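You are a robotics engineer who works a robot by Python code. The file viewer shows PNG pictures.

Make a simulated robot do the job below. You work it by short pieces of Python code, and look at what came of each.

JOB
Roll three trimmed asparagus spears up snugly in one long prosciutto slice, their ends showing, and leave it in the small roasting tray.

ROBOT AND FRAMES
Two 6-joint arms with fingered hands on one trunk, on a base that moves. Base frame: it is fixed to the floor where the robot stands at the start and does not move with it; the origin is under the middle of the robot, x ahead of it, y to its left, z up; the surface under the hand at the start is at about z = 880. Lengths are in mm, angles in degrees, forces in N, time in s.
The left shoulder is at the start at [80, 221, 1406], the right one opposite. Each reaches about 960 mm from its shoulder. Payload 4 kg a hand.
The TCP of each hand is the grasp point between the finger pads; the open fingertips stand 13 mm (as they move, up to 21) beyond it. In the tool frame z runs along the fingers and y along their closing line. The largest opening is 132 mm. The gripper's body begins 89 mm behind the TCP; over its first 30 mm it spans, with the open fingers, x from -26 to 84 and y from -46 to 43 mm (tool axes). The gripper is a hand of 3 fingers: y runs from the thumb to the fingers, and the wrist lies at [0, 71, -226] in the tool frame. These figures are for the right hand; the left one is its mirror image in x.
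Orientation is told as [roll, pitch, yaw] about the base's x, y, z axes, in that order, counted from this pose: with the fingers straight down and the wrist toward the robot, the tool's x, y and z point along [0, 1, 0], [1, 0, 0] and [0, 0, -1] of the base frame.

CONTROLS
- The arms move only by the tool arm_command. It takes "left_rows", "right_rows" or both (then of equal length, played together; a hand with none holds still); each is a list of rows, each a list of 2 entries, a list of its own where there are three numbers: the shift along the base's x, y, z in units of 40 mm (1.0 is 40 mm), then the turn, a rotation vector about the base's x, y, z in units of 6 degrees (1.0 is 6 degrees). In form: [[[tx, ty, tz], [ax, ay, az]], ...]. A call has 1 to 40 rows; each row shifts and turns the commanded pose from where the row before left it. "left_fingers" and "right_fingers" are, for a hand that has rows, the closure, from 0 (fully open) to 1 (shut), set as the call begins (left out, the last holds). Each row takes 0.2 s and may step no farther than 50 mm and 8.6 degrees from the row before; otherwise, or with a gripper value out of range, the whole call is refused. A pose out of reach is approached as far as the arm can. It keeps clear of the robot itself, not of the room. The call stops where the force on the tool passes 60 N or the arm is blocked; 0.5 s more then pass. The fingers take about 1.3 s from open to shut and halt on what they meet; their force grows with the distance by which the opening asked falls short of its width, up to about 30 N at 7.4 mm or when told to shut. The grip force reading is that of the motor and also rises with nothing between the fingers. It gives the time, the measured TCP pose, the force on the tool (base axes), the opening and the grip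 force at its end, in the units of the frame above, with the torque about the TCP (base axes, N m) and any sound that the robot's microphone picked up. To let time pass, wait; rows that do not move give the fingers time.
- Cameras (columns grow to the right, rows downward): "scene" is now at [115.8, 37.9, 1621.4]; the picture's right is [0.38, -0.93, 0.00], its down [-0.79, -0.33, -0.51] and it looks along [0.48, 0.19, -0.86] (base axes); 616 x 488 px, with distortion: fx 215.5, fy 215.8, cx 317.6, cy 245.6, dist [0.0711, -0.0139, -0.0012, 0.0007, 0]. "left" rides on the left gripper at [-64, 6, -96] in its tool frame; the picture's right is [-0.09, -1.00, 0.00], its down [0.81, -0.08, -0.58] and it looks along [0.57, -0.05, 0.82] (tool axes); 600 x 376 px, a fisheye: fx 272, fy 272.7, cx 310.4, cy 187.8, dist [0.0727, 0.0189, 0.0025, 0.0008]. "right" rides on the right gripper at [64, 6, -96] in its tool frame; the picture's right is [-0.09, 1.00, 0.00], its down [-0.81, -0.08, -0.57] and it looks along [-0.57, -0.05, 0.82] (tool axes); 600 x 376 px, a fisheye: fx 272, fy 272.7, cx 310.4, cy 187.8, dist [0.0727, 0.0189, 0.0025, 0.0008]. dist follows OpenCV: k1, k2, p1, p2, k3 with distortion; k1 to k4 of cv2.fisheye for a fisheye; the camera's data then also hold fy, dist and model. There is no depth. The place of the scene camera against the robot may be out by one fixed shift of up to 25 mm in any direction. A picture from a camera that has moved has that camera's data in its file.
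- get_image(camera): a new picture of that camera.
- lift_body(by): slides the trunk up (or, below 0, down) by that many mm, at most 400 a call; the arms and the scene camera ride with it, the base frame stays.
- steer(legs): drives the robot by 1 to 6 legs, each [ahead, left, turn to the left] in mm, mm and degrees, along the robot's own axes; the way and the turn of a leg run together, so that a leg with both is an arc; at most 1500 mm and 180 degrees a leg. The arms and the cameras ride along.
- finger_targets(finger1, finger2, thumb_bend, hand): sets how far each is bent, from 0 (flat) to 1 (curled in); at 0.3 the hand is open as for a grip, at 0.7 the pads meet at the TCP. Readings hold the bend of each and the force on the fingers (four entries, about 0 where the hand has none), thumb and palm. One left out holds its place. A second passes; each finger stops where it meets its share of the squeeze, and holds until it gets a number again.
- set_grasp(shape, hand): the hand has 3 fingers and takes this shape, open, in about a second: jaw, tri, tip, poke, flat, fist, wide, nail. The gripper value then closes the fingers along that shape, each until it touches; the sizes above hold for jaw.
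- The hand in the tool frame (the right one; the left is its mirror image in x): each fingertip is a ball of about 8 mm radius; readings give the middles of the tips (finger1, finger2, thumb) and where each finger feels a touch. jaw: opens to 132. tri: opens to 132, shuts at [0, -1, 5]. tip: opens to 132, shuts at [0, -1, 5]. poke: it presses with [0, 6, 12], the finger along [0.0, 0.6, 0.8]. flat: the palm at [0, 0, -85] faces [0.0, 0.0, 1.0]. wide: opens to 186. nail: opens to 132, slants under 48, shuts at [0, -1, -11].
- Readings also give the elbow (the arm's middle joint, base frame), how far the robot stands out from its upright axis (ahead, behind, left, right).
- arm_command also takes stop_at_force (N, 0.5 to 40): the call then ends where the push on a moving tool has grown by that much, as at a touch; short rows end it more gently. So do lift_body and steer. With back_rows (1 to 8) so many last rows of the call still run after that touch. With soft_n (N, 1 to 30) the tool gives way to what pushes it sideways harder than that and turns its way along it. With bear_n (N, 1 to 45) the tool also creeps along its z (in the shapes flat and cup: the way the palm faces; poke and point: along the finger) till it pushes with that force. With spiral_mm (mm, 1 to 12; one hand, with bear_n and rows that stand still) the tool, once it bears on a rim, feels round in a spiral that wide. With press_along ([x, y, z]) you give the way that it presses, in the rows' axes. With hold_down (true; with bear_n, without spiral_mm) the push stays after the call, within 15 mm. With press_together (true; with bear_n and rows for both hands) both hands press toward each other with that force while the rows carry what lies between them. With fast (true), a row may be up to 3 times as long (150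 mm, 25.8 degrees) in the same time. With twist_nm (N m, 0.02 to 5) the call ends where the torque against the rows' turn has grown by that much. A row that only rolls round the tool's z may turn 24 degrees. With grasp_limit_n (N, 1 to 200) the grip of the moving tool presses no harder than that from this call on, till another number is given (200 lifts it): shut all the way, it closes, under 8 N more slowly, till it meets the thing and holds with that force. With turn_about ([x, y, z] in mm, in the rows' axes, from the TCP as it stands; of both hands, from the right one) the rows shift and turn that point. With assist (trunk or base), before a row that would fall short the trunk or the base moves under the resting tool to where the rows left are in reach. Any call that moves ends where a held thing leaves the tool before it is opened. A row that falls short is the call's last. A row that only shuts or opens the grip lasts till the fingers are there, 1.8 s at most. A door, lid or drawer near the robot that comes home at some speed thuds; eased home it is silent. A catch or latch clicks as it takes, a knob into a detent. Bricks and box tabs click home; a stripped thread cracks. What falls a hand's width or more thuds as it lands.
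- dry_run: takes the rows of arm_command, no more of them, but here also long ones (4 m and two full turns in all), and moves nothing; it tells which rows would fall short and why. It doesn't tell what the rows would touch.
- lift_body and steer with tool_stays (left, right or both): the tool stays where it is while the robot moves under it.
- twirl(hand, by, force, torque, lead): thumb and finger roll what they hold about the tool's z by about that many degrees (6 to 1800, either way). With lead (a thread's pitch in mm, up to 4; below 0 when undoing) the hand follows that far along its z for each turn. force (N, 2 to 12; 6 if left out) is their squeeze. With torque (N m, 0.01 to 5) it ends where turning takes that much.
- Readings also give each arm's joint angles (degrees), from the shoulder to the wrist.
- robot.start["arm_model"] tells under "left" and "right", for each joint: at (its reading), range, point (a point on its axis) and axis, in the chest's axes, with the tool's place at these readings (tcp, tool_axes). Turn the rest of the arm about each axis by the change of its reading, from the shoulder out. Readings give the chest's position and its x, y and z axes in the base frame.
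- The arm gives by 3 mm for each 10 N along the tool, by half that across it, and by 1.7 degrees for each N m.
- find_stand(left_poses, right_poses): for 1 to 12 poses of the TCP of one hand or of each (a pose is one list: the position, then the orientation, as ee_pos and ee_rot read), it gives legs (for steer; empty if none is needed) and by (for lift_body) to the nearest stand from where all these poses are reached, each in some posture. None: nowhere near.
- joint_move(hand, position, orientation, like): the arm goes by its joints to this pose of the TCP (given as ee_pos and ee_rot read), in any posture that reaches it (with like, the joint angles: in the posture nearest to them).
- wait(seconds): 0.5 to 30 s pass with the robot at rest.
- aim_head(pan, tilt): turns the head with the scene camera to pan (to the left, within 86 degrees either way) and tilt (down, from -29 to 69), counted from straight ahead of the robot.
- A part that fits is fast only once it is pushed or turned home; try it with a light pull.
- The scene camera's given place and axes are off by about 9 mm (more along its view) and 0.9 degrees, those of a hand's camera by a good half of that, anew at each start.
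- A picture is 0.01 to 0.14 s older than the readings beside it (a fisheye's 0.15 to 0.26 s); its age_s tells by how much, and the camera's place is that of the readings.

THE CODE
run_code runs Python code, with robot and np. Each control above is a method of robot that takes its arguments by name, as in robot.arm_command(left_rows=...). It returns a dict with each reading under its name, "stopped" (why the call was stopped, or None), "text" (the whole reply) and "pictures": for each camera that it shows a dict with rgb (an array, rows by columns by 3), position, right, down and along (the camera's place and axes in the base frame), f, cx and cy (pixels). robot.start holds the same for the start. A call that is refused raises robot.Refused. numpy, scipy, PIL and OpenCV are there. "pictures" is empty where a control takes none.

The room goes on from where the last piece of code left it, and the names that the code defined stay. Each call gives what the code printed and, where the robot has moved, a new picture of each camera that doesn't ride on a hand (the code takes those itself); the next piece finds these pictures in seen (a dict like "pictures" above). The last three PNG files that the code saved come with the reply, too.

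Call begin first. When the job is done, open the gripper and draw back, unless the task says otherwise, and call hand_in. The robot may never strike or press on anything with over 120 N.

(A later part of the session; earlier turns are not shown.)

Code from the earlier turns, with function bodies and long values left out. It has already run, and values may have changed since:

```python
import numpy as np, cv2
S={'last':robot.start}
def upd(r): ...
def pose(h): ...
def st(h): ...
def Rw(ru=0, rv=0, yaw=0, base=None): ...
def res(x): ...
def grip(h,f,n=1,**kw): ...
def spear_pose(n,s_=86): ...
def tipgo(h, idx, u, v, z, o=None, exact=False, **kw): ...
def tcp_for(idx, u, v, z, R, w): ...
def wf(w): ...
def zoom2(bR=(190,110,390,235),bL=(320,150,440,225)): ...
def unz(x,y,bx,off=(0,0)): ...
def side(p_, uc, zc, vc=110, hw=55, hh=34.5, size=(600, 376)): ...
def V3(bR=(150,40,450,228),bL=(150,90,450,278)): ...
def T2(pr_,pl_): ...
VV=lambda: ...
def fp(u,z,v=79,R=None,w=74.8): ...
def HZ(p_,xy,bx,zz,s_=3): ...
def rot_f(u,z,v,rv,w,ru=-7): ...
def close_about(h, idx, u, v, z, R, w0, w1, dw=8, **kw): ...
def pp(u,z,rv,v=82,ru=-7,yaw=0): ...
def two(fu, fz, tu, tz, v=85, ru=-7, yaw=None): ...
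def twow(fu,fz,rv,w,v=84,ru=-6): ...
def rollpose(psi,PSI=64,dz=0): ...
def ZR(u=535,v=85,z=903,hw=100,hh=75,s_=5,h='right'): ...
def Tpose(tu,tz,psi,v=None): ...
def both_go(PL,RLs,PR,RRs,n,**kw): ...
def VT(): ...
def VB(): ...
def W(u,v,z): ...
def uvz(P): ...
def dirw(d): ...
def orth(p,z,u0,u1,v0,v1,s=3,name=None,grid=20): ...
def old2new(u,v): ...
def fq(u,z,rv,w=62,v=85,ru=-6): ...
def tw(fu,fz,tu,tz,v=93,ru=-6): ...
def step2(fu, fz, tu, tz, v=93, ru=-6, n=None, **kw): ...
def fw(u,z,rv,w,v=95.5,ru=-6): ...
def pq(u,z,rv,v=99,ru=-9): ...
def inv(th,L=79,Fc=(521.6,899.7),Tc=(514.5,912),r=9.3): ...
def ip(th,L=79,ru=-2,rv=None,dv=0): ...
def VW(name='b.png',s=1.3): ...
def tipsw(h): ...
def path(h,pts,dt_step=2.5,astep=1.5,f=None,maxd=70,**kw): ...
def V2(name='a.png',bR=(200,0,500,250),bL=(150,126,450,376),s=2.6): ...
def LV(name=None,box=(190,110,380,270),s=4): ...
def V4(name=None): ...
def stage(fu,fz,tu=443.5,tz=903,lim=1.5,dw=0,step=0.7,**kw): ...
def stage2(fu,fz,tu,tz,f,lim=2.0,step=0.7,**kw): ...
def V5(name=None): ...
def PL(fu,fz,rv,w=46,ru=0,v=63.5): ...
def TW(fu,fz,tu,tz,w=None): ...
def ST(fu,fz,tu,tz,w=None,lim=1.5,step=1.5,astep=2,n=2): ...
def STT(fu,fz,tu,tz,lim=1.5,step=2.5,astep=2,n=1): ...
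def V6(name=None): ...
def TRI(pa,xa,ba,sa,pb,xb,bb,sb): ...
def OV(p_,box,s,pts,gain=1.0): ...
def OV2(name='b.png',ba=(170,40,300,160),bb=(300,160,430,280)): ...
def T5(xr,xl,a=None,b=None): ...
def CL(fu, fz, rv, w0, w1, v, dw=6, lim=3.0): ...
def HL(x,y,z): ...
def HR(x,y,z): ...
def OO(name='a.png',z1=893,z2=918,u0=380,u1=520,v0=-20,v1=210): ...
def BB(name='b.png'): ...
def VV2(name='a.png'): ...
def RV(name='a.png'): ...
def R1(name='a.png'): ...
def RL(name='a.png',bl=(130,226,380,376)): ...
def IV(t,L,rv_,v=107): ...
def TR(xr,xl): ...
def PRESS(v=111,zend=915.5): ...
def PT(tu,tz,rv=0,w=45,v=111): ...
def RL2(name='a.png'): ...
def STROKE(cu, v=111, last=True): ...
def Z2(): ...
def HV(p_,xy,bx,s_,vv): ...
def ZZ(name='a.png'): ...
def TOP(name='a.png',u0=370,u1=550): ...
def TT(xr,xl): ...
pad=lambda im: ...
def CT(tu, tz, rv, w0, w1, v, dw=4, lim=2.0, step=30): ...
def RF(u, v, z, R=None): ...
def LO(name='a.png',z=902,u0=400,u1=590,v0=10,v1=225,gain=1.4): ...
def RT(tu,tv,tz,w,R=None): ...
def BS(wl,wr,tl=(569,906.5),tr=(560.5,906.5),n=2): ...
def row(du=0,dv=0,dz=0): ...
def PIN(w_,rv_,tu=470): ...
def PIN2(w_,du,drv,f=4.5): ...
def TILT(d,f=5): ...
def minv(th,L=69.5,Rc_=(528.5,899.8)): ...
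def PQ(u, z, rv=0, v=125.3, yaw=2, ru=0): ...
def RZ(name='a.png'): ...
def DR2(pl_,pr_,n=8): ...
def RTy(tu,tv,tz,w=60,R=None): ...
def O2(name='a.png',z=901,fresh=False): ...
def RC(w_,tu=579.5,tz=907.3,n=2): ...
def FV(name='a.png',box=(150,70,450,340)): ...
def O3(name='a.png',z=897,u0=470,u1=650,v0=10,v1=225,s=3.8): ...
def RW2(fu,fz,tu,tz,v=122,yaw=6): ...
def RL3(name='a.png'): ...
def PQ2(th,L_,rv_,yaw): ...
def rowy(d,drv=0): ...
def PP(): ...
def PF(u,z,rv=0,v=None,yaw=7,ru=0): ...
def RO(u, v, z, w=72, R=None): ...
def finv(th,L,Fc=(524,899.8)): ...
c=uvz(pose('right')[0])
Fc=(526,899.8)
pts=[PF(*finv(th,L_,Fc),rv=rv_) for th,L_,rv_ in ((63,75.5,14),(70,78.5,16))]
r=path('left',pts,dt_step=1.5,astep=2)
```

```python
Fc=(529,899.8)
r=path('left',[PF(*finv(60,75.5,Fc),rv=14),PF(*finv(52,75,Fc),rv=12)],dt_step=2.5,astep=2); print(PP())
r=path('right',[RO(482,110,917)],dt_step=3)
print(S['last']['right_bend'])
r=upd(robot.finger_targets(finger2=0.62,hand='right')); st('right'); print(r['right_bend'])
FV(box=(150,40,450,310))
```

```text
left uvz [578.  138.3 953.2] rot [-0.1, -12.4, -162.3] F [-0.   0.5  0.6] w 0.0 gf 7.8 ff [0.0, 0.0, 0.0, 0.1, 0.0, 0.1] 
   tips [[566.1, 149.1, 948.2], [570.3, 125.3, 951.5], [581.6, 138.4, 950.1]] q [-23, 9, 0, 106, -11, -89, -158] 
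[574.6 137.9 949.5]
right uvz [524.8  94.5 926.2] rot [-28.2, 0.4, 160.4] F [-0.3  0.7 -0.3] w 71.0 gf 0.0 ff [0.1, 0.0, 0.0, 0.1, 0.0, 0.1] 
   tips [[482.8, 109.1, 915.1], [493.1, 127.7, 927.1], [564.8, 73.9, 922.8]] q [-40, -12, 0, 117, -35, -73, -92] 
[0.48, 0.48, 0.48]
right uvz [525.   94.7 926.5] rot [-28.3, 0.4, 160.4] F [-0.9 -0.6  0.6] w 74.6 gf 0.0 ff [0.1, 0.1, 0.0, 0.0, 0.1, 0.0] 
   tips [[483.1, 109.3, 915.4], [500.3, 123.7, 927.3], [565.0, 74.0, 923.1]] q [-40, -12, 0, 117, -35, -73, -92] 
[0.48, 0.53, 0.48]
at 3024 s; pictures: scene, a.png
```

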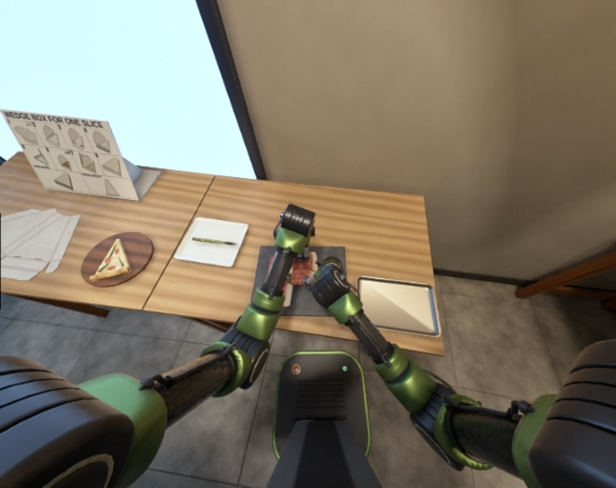

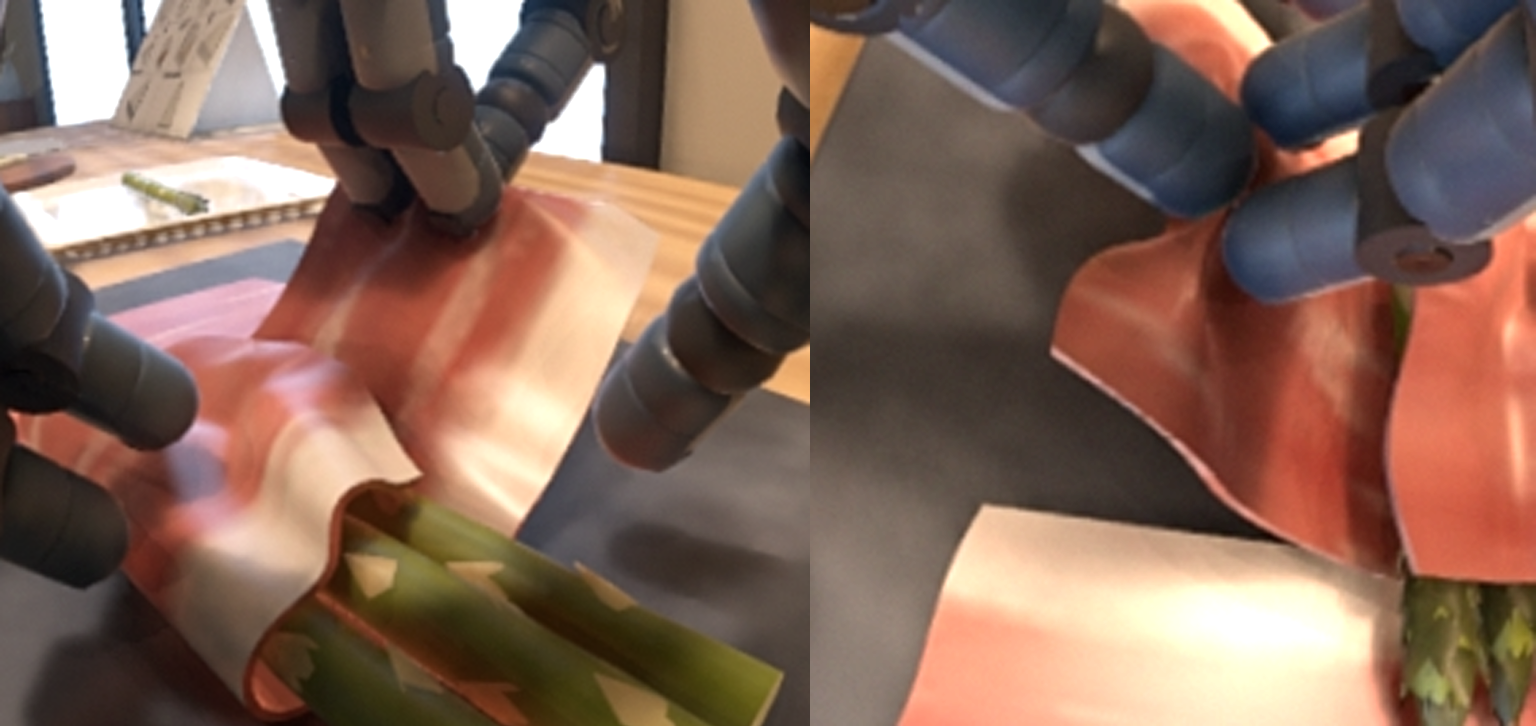

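```python
r=path('right',[RO(482,110,919)],dt_step=3); print(r['right_bend'])
r=upd(robot.finger_targets(finger2=0.62,hand='right')); st('right'); print(r['right_bend'])
r=upd(robot.wait(seconds=1.0)); st('right'); print(r['right_bend'])
FV(box=(150,40,450,310)); O3('b.png',u0=450,u1=630,v0=0,v1=225,s=3.6,z=912)
```

```text
right uvz [524.8  96.3 928.7] rot [-27.8, 0.0, 160.4] F [ 0.6 -0.5 -0.7] w 74.6 gf 0.1 ff [0.0, 0.0, 0.0, 0.0, 0.1, 0.0] 
   tips [[482.8, 110.9, 918.0], [505.4, 123.1, 930.0], [564.8, 75.7, 925.0]] q [-40, -11, 0, 118, -35, -74, -92] 
[0.48, 0.56, 0.48]
right uvz [524.7  96.3 928.6] rot [-27.8, -0.1, 160.4] F [-0.7 -0.8  0.4] w 74.6 gf 0.0 ff [0.1, 0.0, 0.0, 0.0, 0.0, 0.1] 
   tips [[482.6, 110.9, 918.0], [512.6, 118.8, 929.1], [564.7, 75.7, 924.8]] q [-40, -11, 0, 118, -35, -74, -92] 
[0.48, 0.61, 0.48]
right uvz [524.7  96.3 928.6] rot [-27.8, -0.1, 160.4] F [-0.3 -0.2 -0.3] w 74.6 gf 0.1 ff [0.1, 0.0, 0.0, 0.0, 0.0, 0.0] 
   tips [[482.6, 110.9, 918.0], [512.9, 118.1, 929.3], [564.7, 75.7, 924.8]] q [-40, -11, 0, 118, -35, -74, -92] 
[0.48, 0.62, 0.48]
at 3028 s; pictures: scene, a.png, b.png
```

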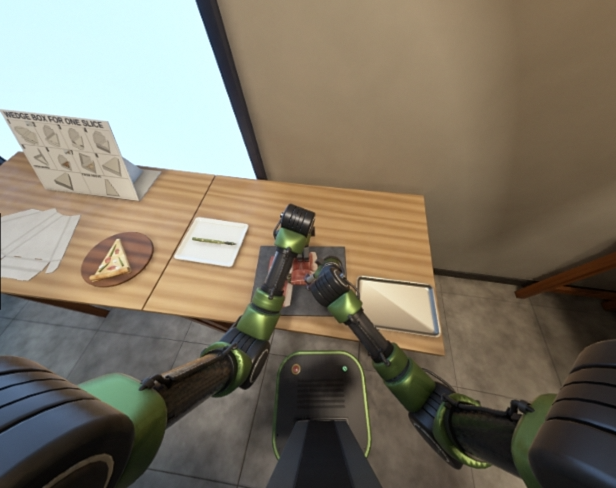

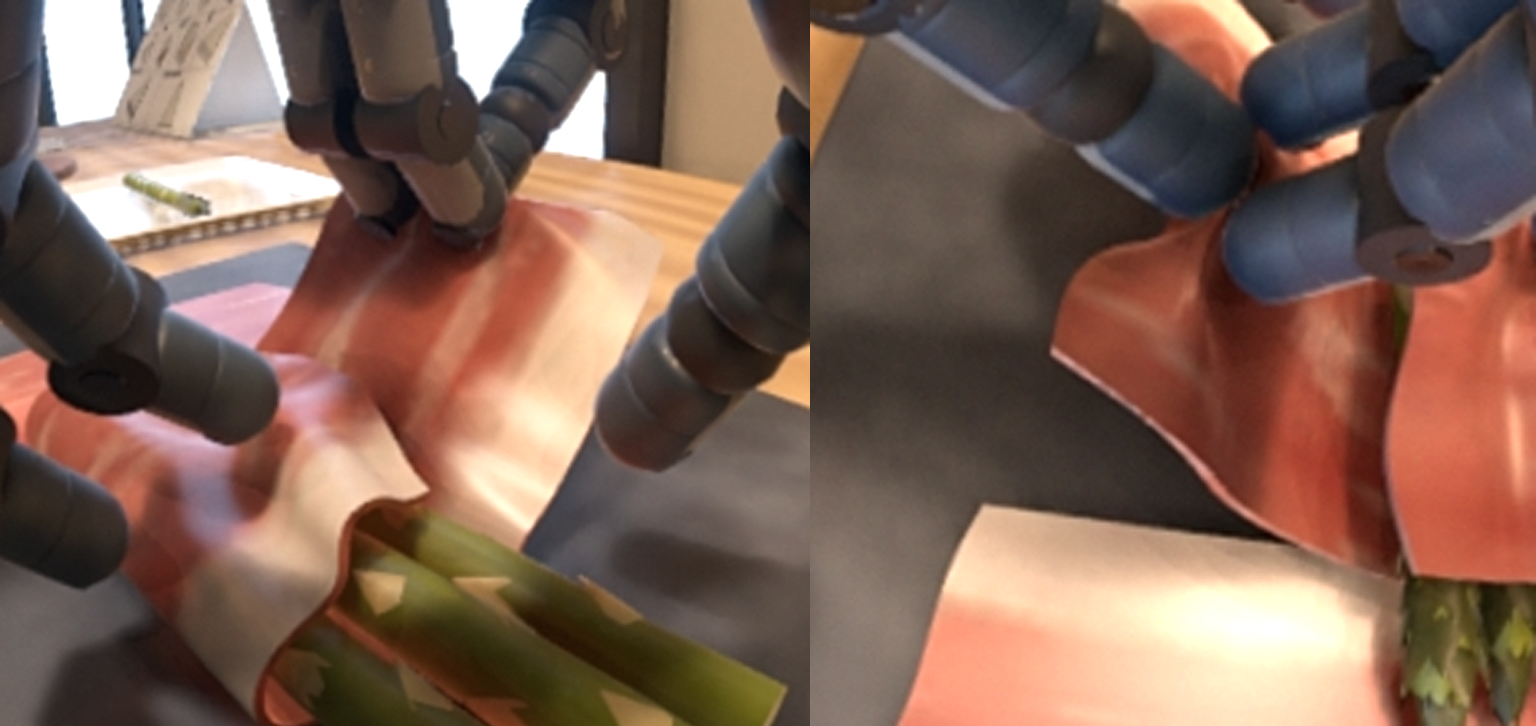

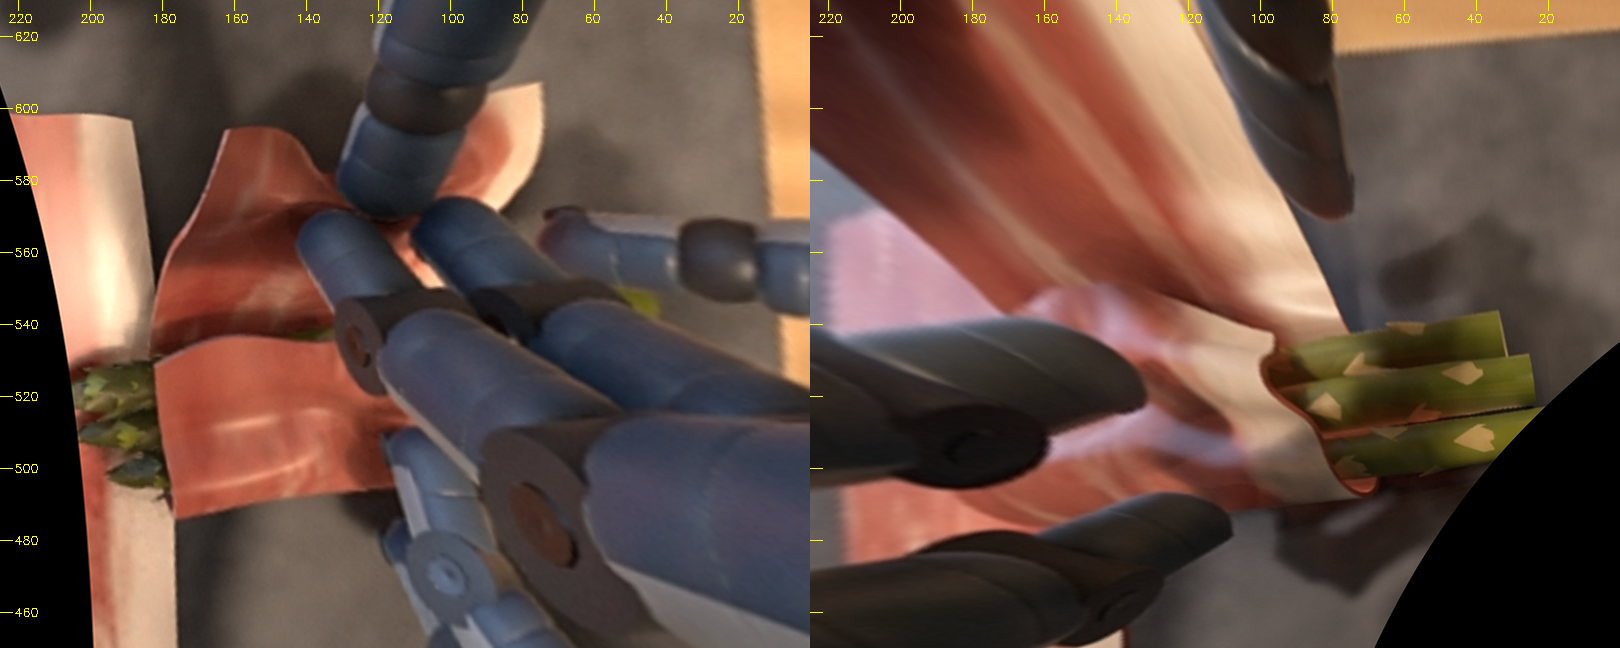

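```python
r=path('right',[RO(483,112,910),RO(487,112,908)],dt_step=1.5)
FV(box=(150,40,450,310)); O3('b.png',u0=450,u1=630,v0=0,v1=225,s=3.6,z=908)
```

```text
right uvz [528.1  95.8 918.5] rot [-27.8, -0.1, 160.4] F [-1.  -0.2  1.2] w 74.6 gf 0.0 ff [0.1, 0.0, 0.1, 0.1, 0.0, 0.0] 
   tips [[486.0, 110.4, 907.9], [516.3, 117.5, 919.2], [568.0, 75.2, 914.7]] q [-40, -11, 0, 116, -35, -72, -92]
at 3031 s; pictures: scene, a.png, b.png
```

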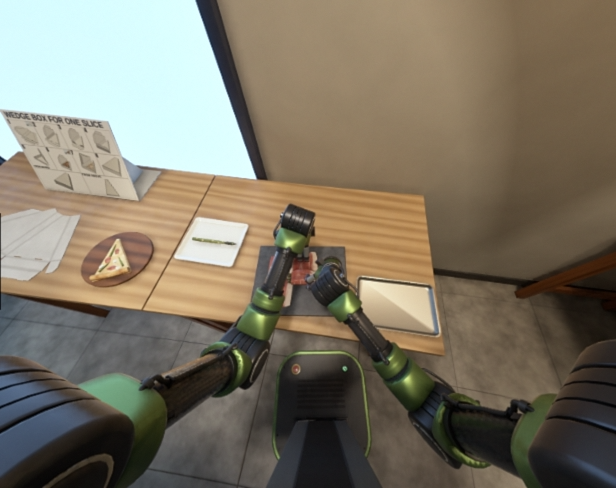

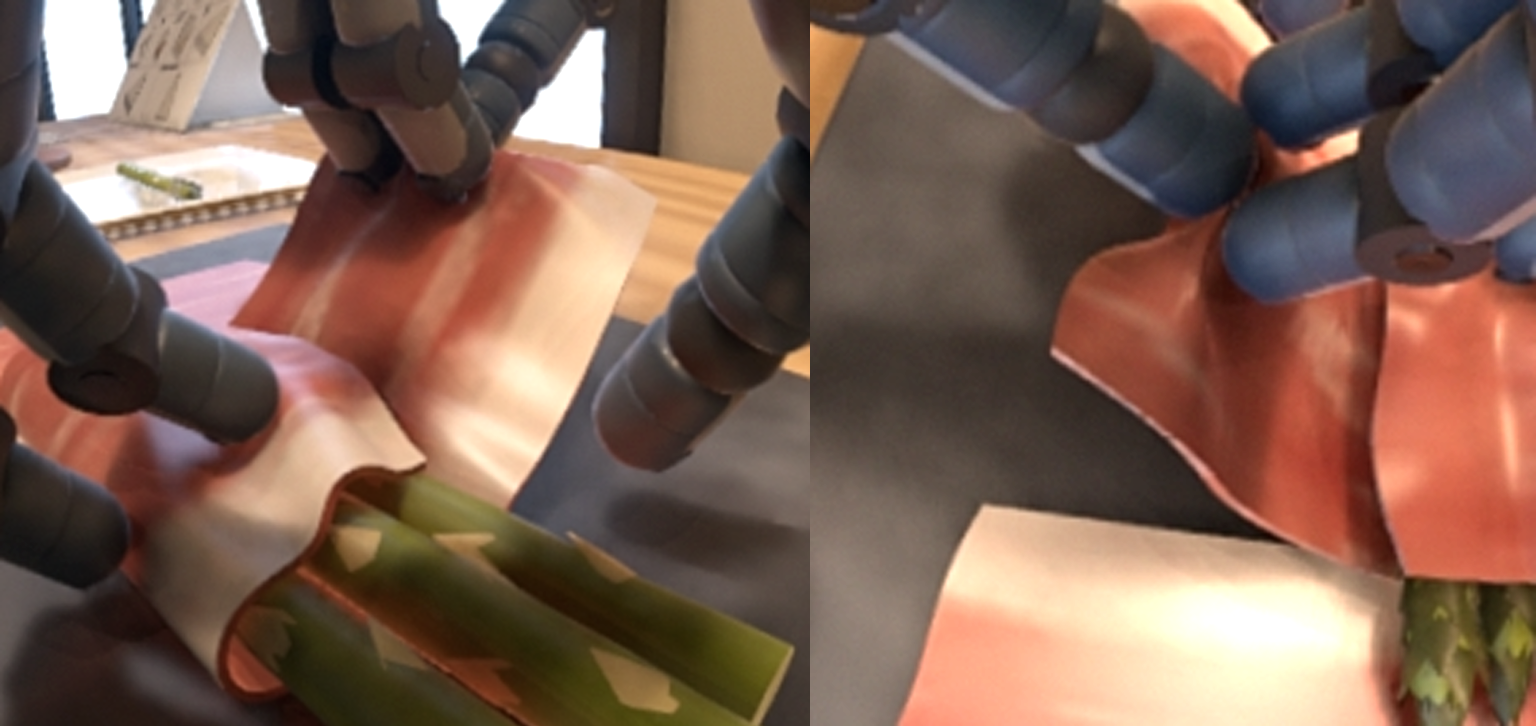

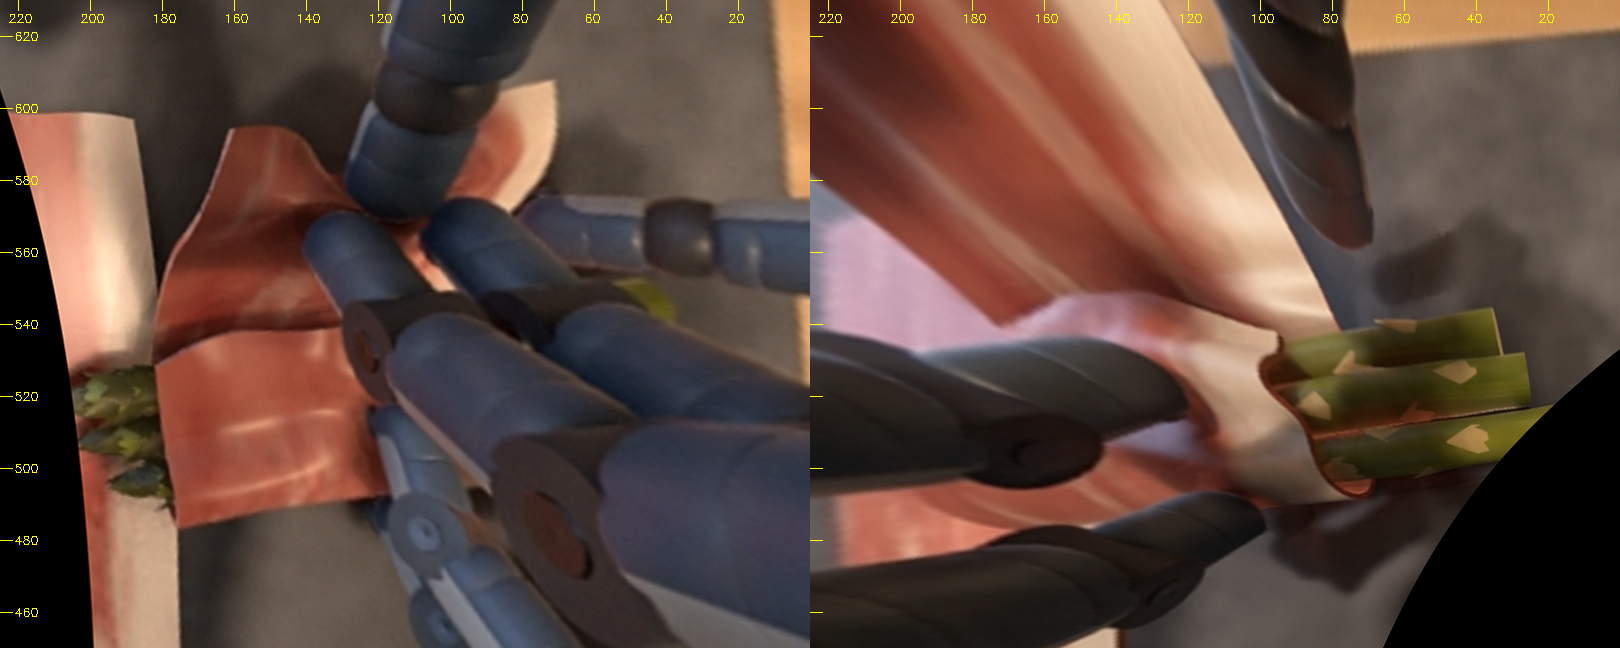

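```python
r=path('right',[RO(488,112,906.5)],dt_step=1.5)
Fc=(531,899.8)
pts=[PF(*finv(th,L_,Fc),rv=rv_,v=137+0.13*(finv(th,L_,Fc)[0]-560),yaw=8) for th,L_,rv_ in ((62,74,14),(72,74.5,16),(79,76,18),(80,79,18))]
r=path('left',pts,dt_step=2,astep=2); print(PP())
FV(box=(150,20,450,290)); O3('b.png',u0=450,u1=630,v0=0,v1=225,s=3.6,z=905)
```

```text
right uvz [531.7  96.9 918. ] rot [-27.9, -0.1, 160.4] F [-1.2  0.7  1.2] w 74.9 gf 0.3 ff [0.0, 0.1, 0.1, 0.0, 0.1, 0.0] 
   tips [[488.9, 112.3, 908.4], [519.9, 118.6, 918.7], [571.7, 76.3, 914.2]] q [-40, -11, 0, 115, -35, -72, -92] 
left uvz [555.3 136.6 967.4] rot [0.3, -18.0, -161.4] F [-0.2 -0.4 -0.4] w 0.0 gf 8.1 ff [0.0, 0.0, 0.0, 0.0, 0.0, 0.1] 
   tips [[542.8, 147.0, 963.4], [547.7, 123.3, 966.7], [558.6, 136.6, 963.9]] q [-23, 10, 0, 108, -9, -97, -158] 
[551.6 136.  964.1]
at 3038 s; pictures: scene, a.png, b.png
```

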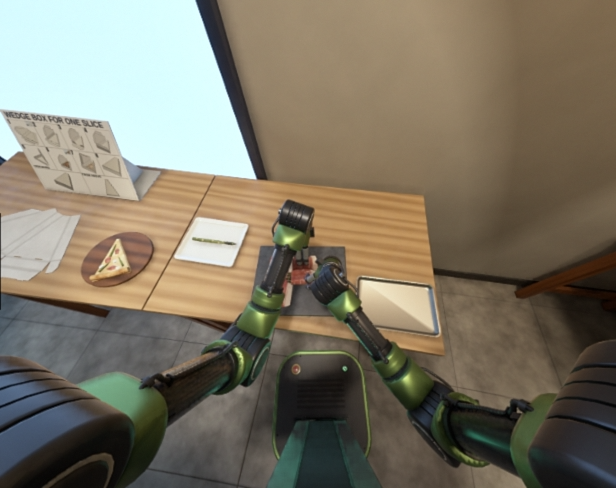

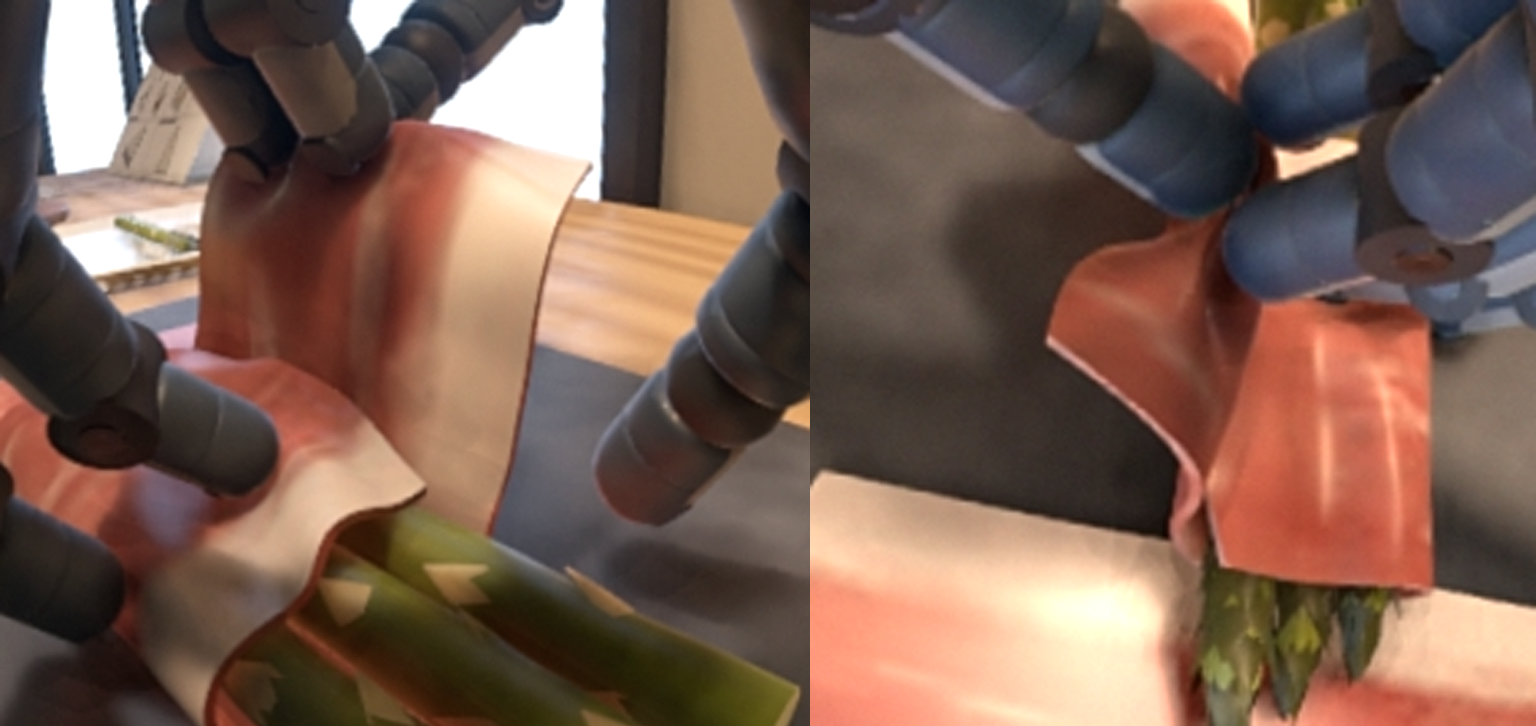

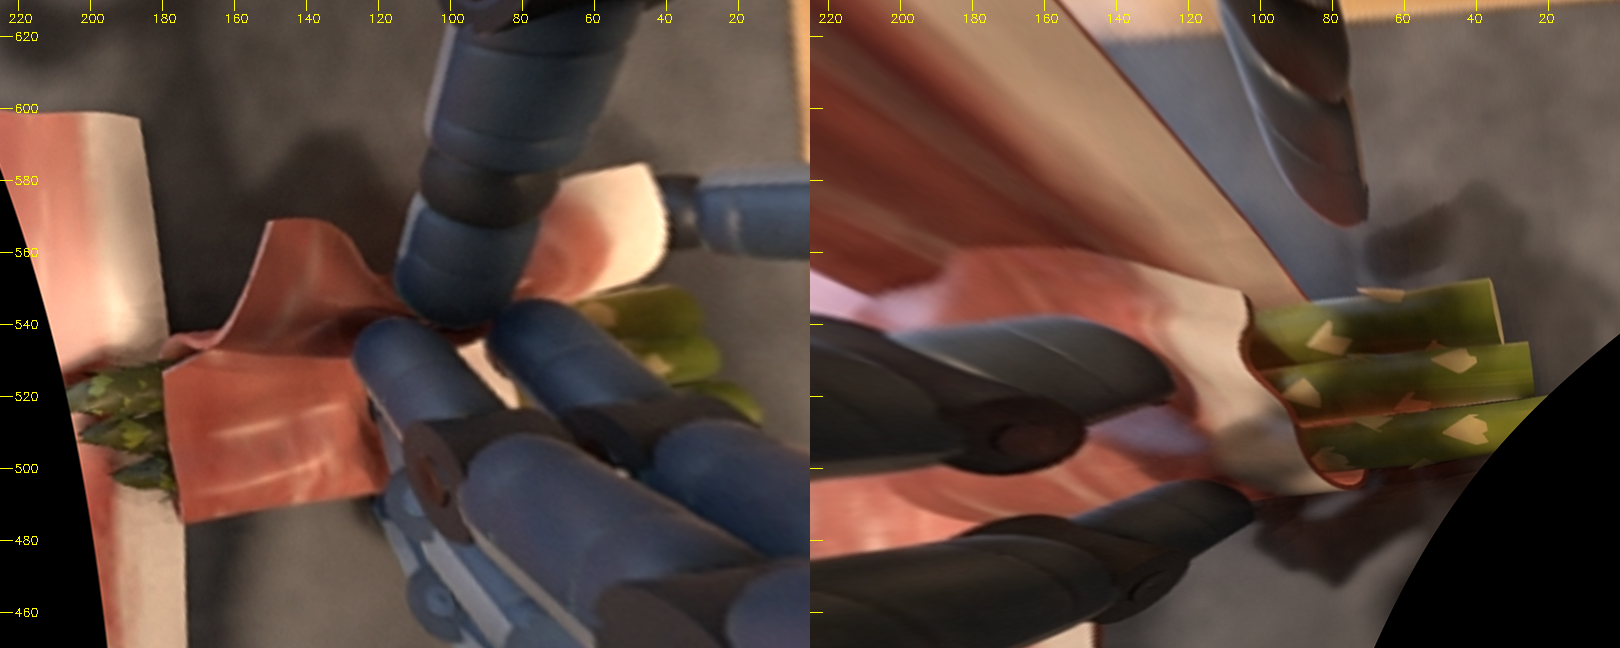

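```python
def PF2(th,L_,Fu,rv_,yaw=8):
    q=finv(th,L_,(Fu,899.8)); return PF(q[0],q[1],rv=rv_,v=137+0.13*(q[0]-560),yaw=yaw)
r=path('left',[PF2(68,76.5,532,16)],dt_step=2.5,astep=2); print(PP())
r=path('right',[RO(486,112,911.5),RO(477,111,911.5)],dt_step=2)
r=path('left',[PF2(71,83,526,16),PF2(73,87,522,16)],dt_step=1.3,astep=2); print(PP())
FV(box=(150,20,450,290)); O3('b.png',u0=450,u1=630,v0=0,v1=225,s=3.6,z=905)
```

```text
left uvz [567.3 138.4 962.8] rot [-0.2, -15.8, -161.7] F [ 0.1 -0.8 -0.9] w 0.0 gf 7.9 ff [0.0, 0.0, 0.0, 0.0, 0.0, 0.1] 
   tips [[555.1, 149.0, 958.5], [559.7, 125.2, 961.7], [570.7, 138.5, 959.4]] q [-23, 10, 0, 106, -10, -94, -158] 
[563.8 137.9 959.3]
right uvz [518.3  97.  921.2] rot [-28.5, -0.1, 160.4] F [-0.3 -0.3  0.3] w 75.0 gf 0.0 ff [0.1, 0.0, 0.0, 0.0, 0.0, 0.1] 
   tips [[475.6, 112.6, 911.5], [506.5, 118.7, 922.1], [558.3, 76.4, 917.4]] q [-41, -12, 0, 117, -35, -72, -90] 
left uvz [557.  137.2 974.1] rot [0.0, -16.2, -161.2] F [-0.   0.3 -1.1] w 0.0 gf 7.7 ff [0.0, 0.0, 0.0, 0.1, 0.0, 0.0] 
   tips [[544.7, 147.7, 969.8], [549.5, 124.0, 973.1], [560.4, 137.3, 970.7]] q [-24, 10, 0, 109, -10, -97, -158] 
[553.5 136.7 970.7]
at 3046 s; pictures: scene, a.png, b.png
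```

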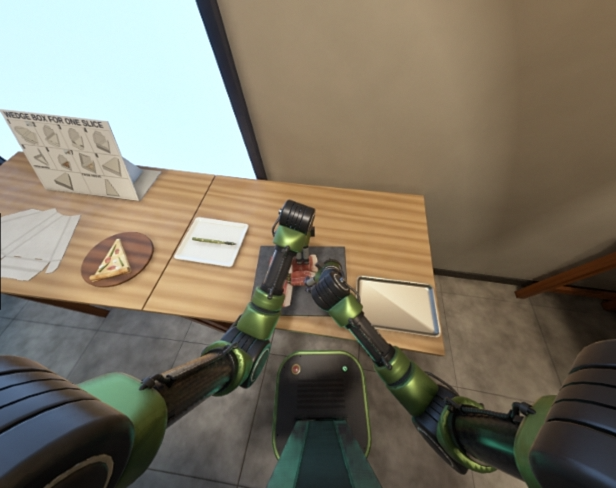

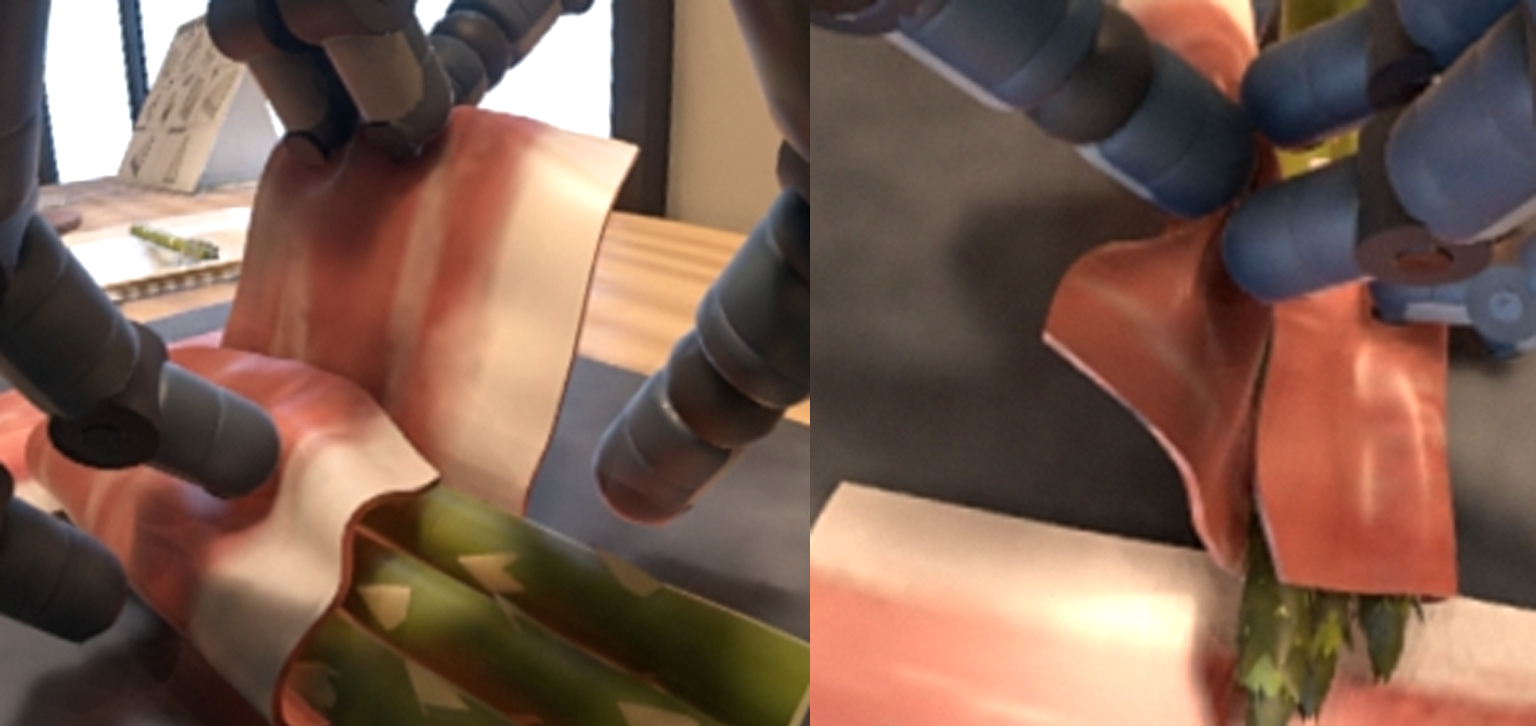

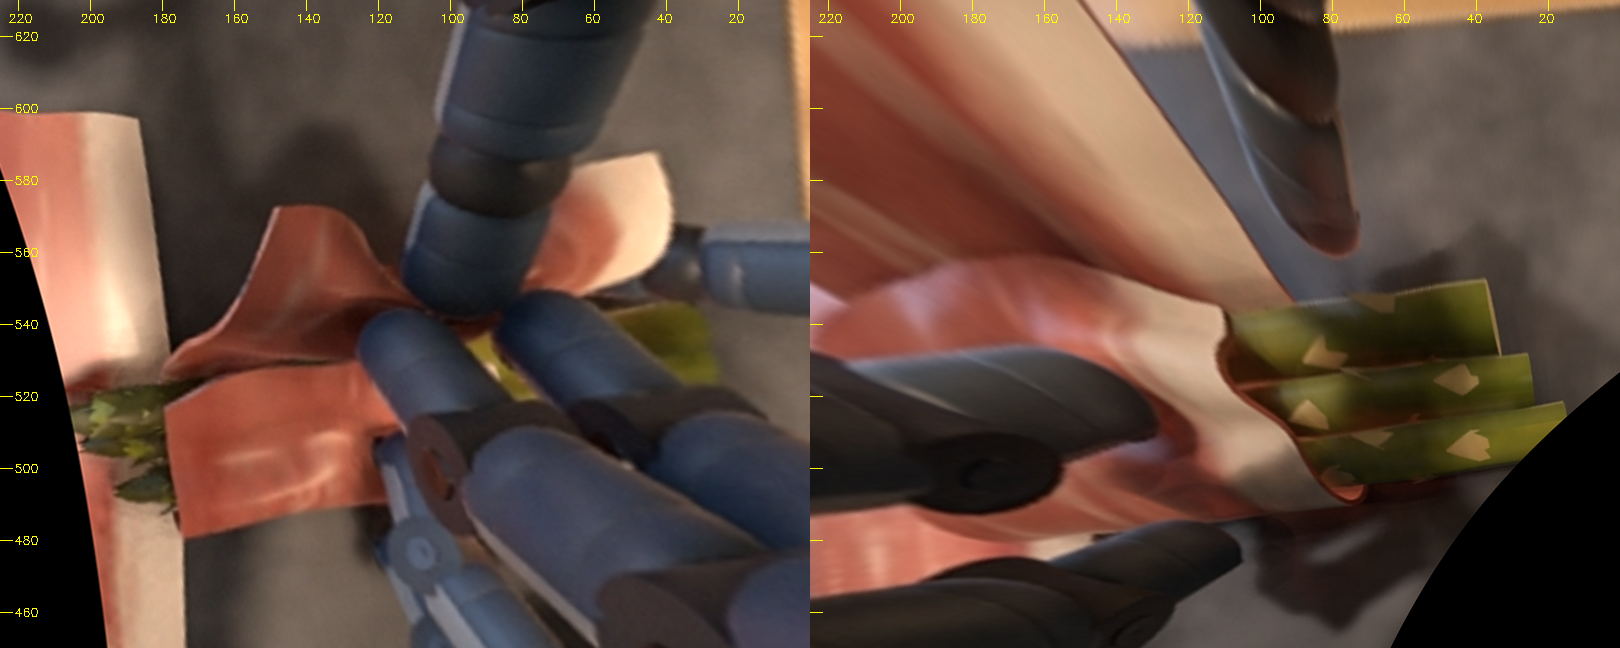

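```python
import inspect
print(st('left')); print(st('right'))
print(tipsw('left')); print(tipsw('right'))
FV('a.png')
O3('b.png')
```

```text
left uvz [556.8 137.3 974.1] rot [-0.1, -16.4, -161.2] F [-0.4  0.4 -1.9] w 0.0 gf 8.0 ff [0.0, 0.0, 0.1, 0.0, 0.0, 0.0] 
   tips [[544.5, 147.7, 969.9], [549.3, 124.1, 973.1], [560.2, 137.4, 970.7]] q [-24, 10, 0, 109, -10, -97, -158] 
None
right uvz [518.2  97.1 921.3] rot [-28.5, -0.1, 160.4] F [ 0.1 -0.2 -0.7] w 75.0 gf 0.0 ff [0.0, 0.1, 0.1, 0.0, 0.0, 0.0] 
   tips [[475.4, 112.6, 911.6], [506.3, 118.8, 922.2], [558.1, 76.5, 917.5]] q [-41, -12, 0, 117, -35, -72, -90] 
None
[[544.46466354 147.71729521 969.87844766]
 [549.29032235 124.06004602 973.08275381]
 [560.23050604 137.37652236 970.70707737]]
[[475.36960618 112.61756481 911.577126  ]
 [506.3465347  118.76140658 922.17397024]
 [558.10791869  76.46804567 917.53815853]]
at 3047 s; pictures: scene, a.png, b.png
```

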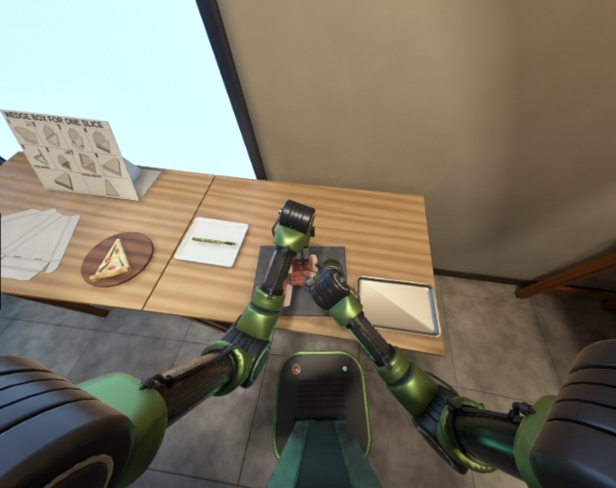

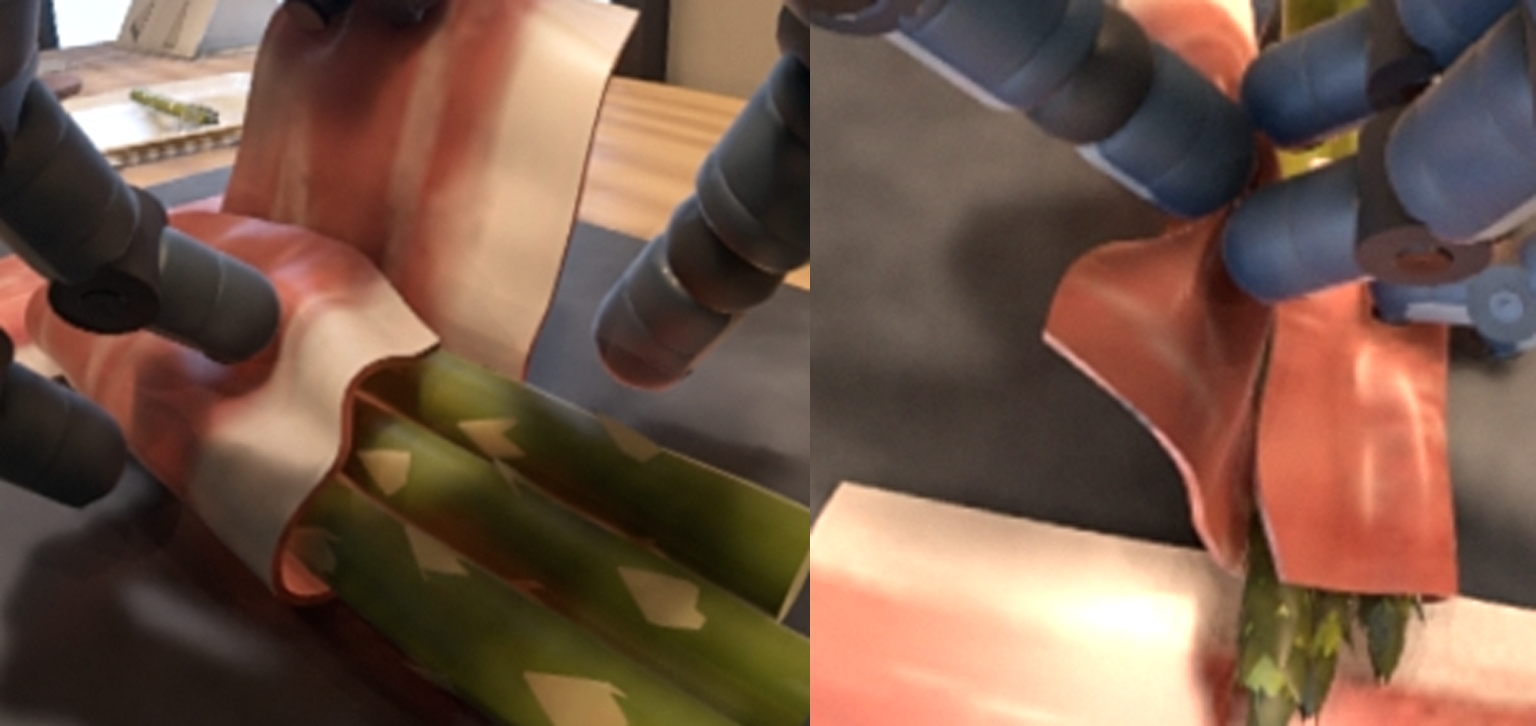

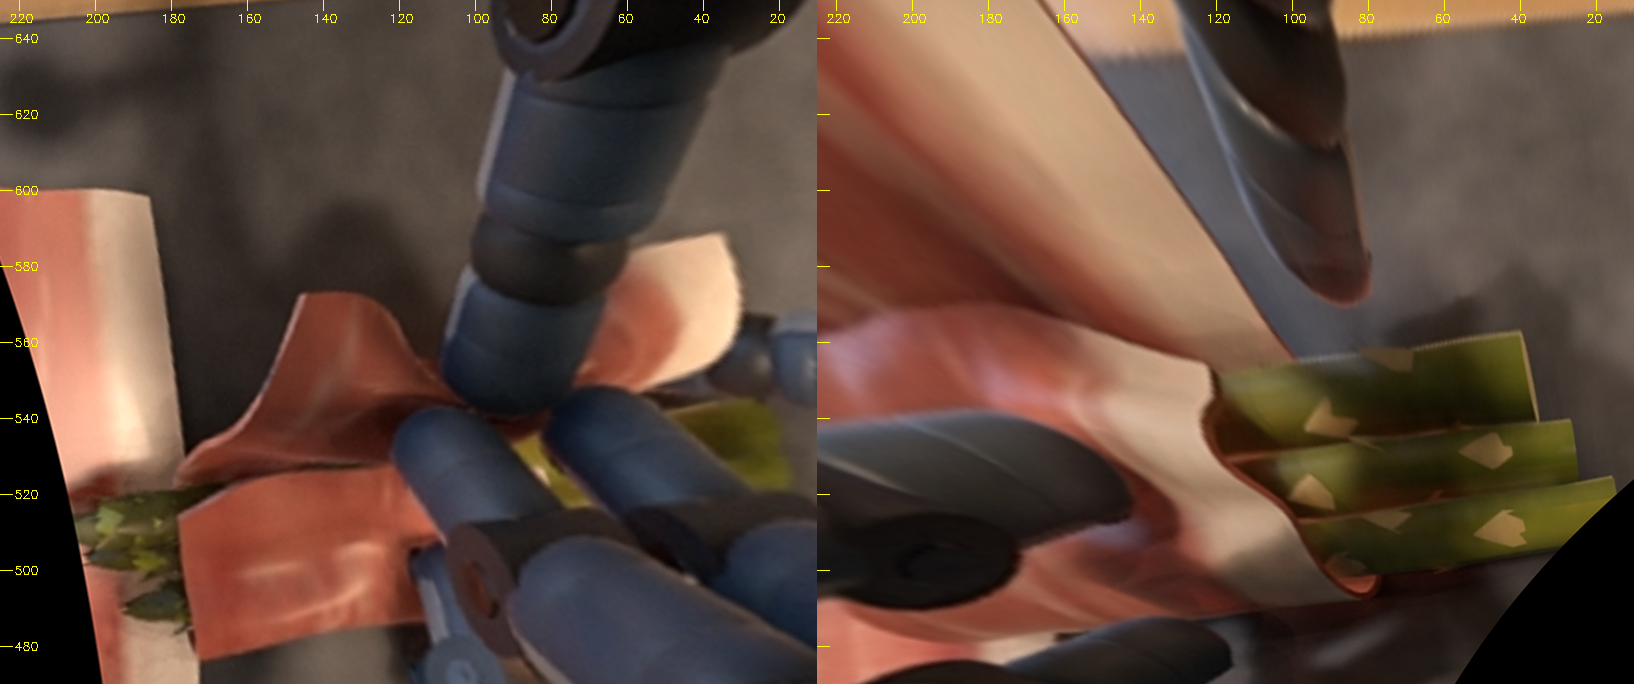

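```python
r=path('right',[RO(480,112,909)],dt_step=1.5); print(r['stopped']); st('right')
r=path('right',[RO(483,112,907.5)],dt_step=1.0); print(r['stopped']); st('right')
FV('a.png')
```

```text
right uvz [522.   97.7 919.1] rot [-28.0, 0.2, 161.1] F [-0.1 -0.6  0. ] w 75.0 gf 0.1 ff [0.1, 0.1, 0.0, 0.0, 0.0, 0.0] 
   tips [[479.1, 112.6, 909.2], [510.0, 119.2, 919.8], [562.2, 77.5, 915.6]] q [-40, -12, 0, 116, -35, -71, -92] 
None
right uvz [522.   97.7 919.1] rot [-28.0, 0.2, 161.1] F [-0.1 -0.6  0. ] w 75.0 gf 0.1 ff [0.1, 0.1, 0.0, 0.0, 0.0, 0.0] 
   tips [[479.1, 112.6, 909.2], [510.0, 119.2, 919.8], [562.2, 77.5, 915.6]] q [-40, -12, 0, 116, -35, -71, -92] 
right uvz [526.4  96.5 917.4] rot [-28.2, 0.0, 160.5] F [-1.2  0.   3.2] w 75.0 gf 1.5 ff [0.0, 1.6, 0.1, 0.0, 0.0, 0.0] 
   tips [[483.6, 112.0, 907.6], [514.6, 118.2, 918.2], [566.4, 76.0, 913.7]] q [-40, -11, 0, 116, -35, -71, -91] 
None
right uvz [526.4  96.5 917.4] rot [-28.2, 0.0, 160.5] F [-1.2  0.   3.2] w 75.0 gf 1.5 ff [0.0, 1.6, 0.1, 0.0, 0.0, 0.0] 
   tips [[483.6, 112.0, 907.6], [514.6, 118.2, 918.2], [566.4, 76.0, 913.7]] q [-40, -11, 0, 116, -35, -71, -91]
at 3050 s; pictures: scene, a.png
```

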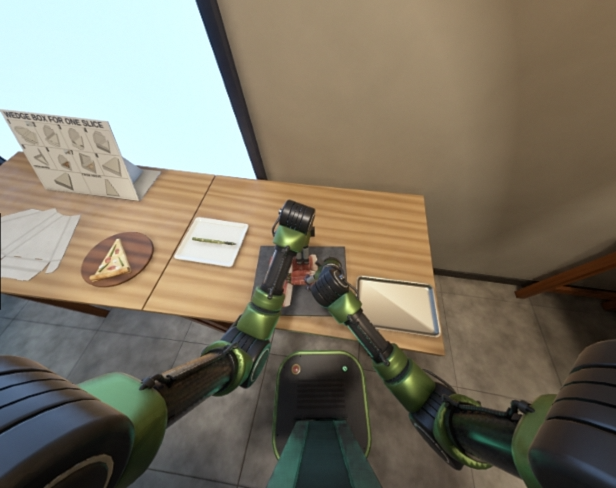

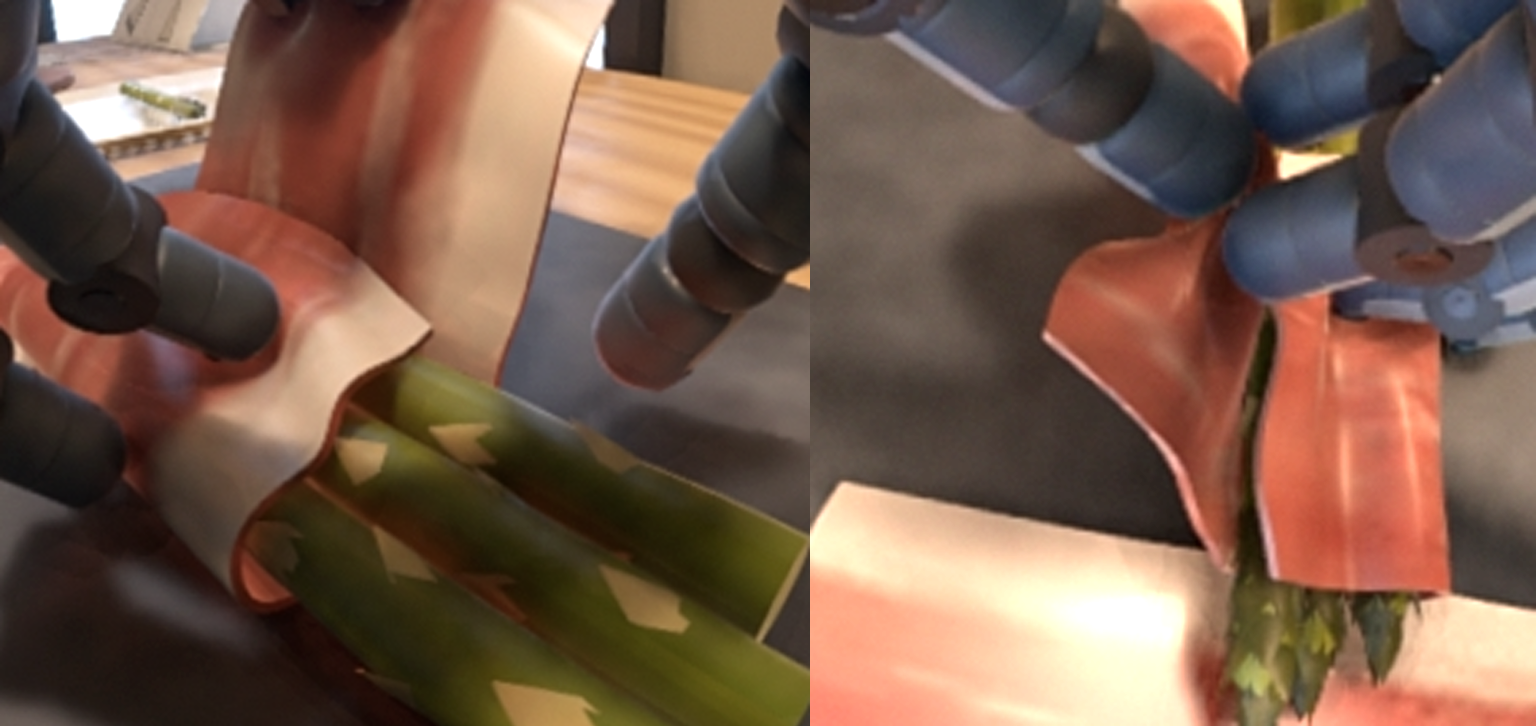

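```python
r=path('right',[RO(483,112,908.3)],dt_step=1.0)
pts=[PF2(80,86,524,17),PF2(88,85.5,524,18)]
print([np.round(p[:3],1) for p in pts])
r=path('left',pts,dt_step=2.0); print(r['stopped'],PP())
FV('a.png')
```

```text
right uvz [524.8  97.7 919.1] rot [-28.1, 0.1, 160.5] F [-0.5  0.4  0.5] w 75.0 gf 0.0 ff [0.1, 0.0, 0.0, 0.0, 0.1, 0.0] 
   tips [[482.0, 113.1, 909.3], [512.9, 119.4, 919.8], [564.8, 77.1, 915.5]] q [-40, -11, 0, 116, -35, -72, -91] 
[array([548.6, 135.6, 975.2]), array([538.7, 134.3, 975.7])]
left uvz [538.3 133.7 974.4] rot [-0.2, -17.3, -161.5] F [ 0.4  0.3 -2.3] w 0.0 gf 8.2 ff [0.0, 0.0, 0.1, 0.1, 0.1, 0.1] 
   tips [[525.9, 144.2, 970.4], [530.6, 120.5, 973.5], [541.6, 133.8, 971.0]] q [-24, 8, 0, 111, -10, -98, -158] 
None [534.6 133.2 971. ]
at 3054 s; pictures: scene, a.png
```

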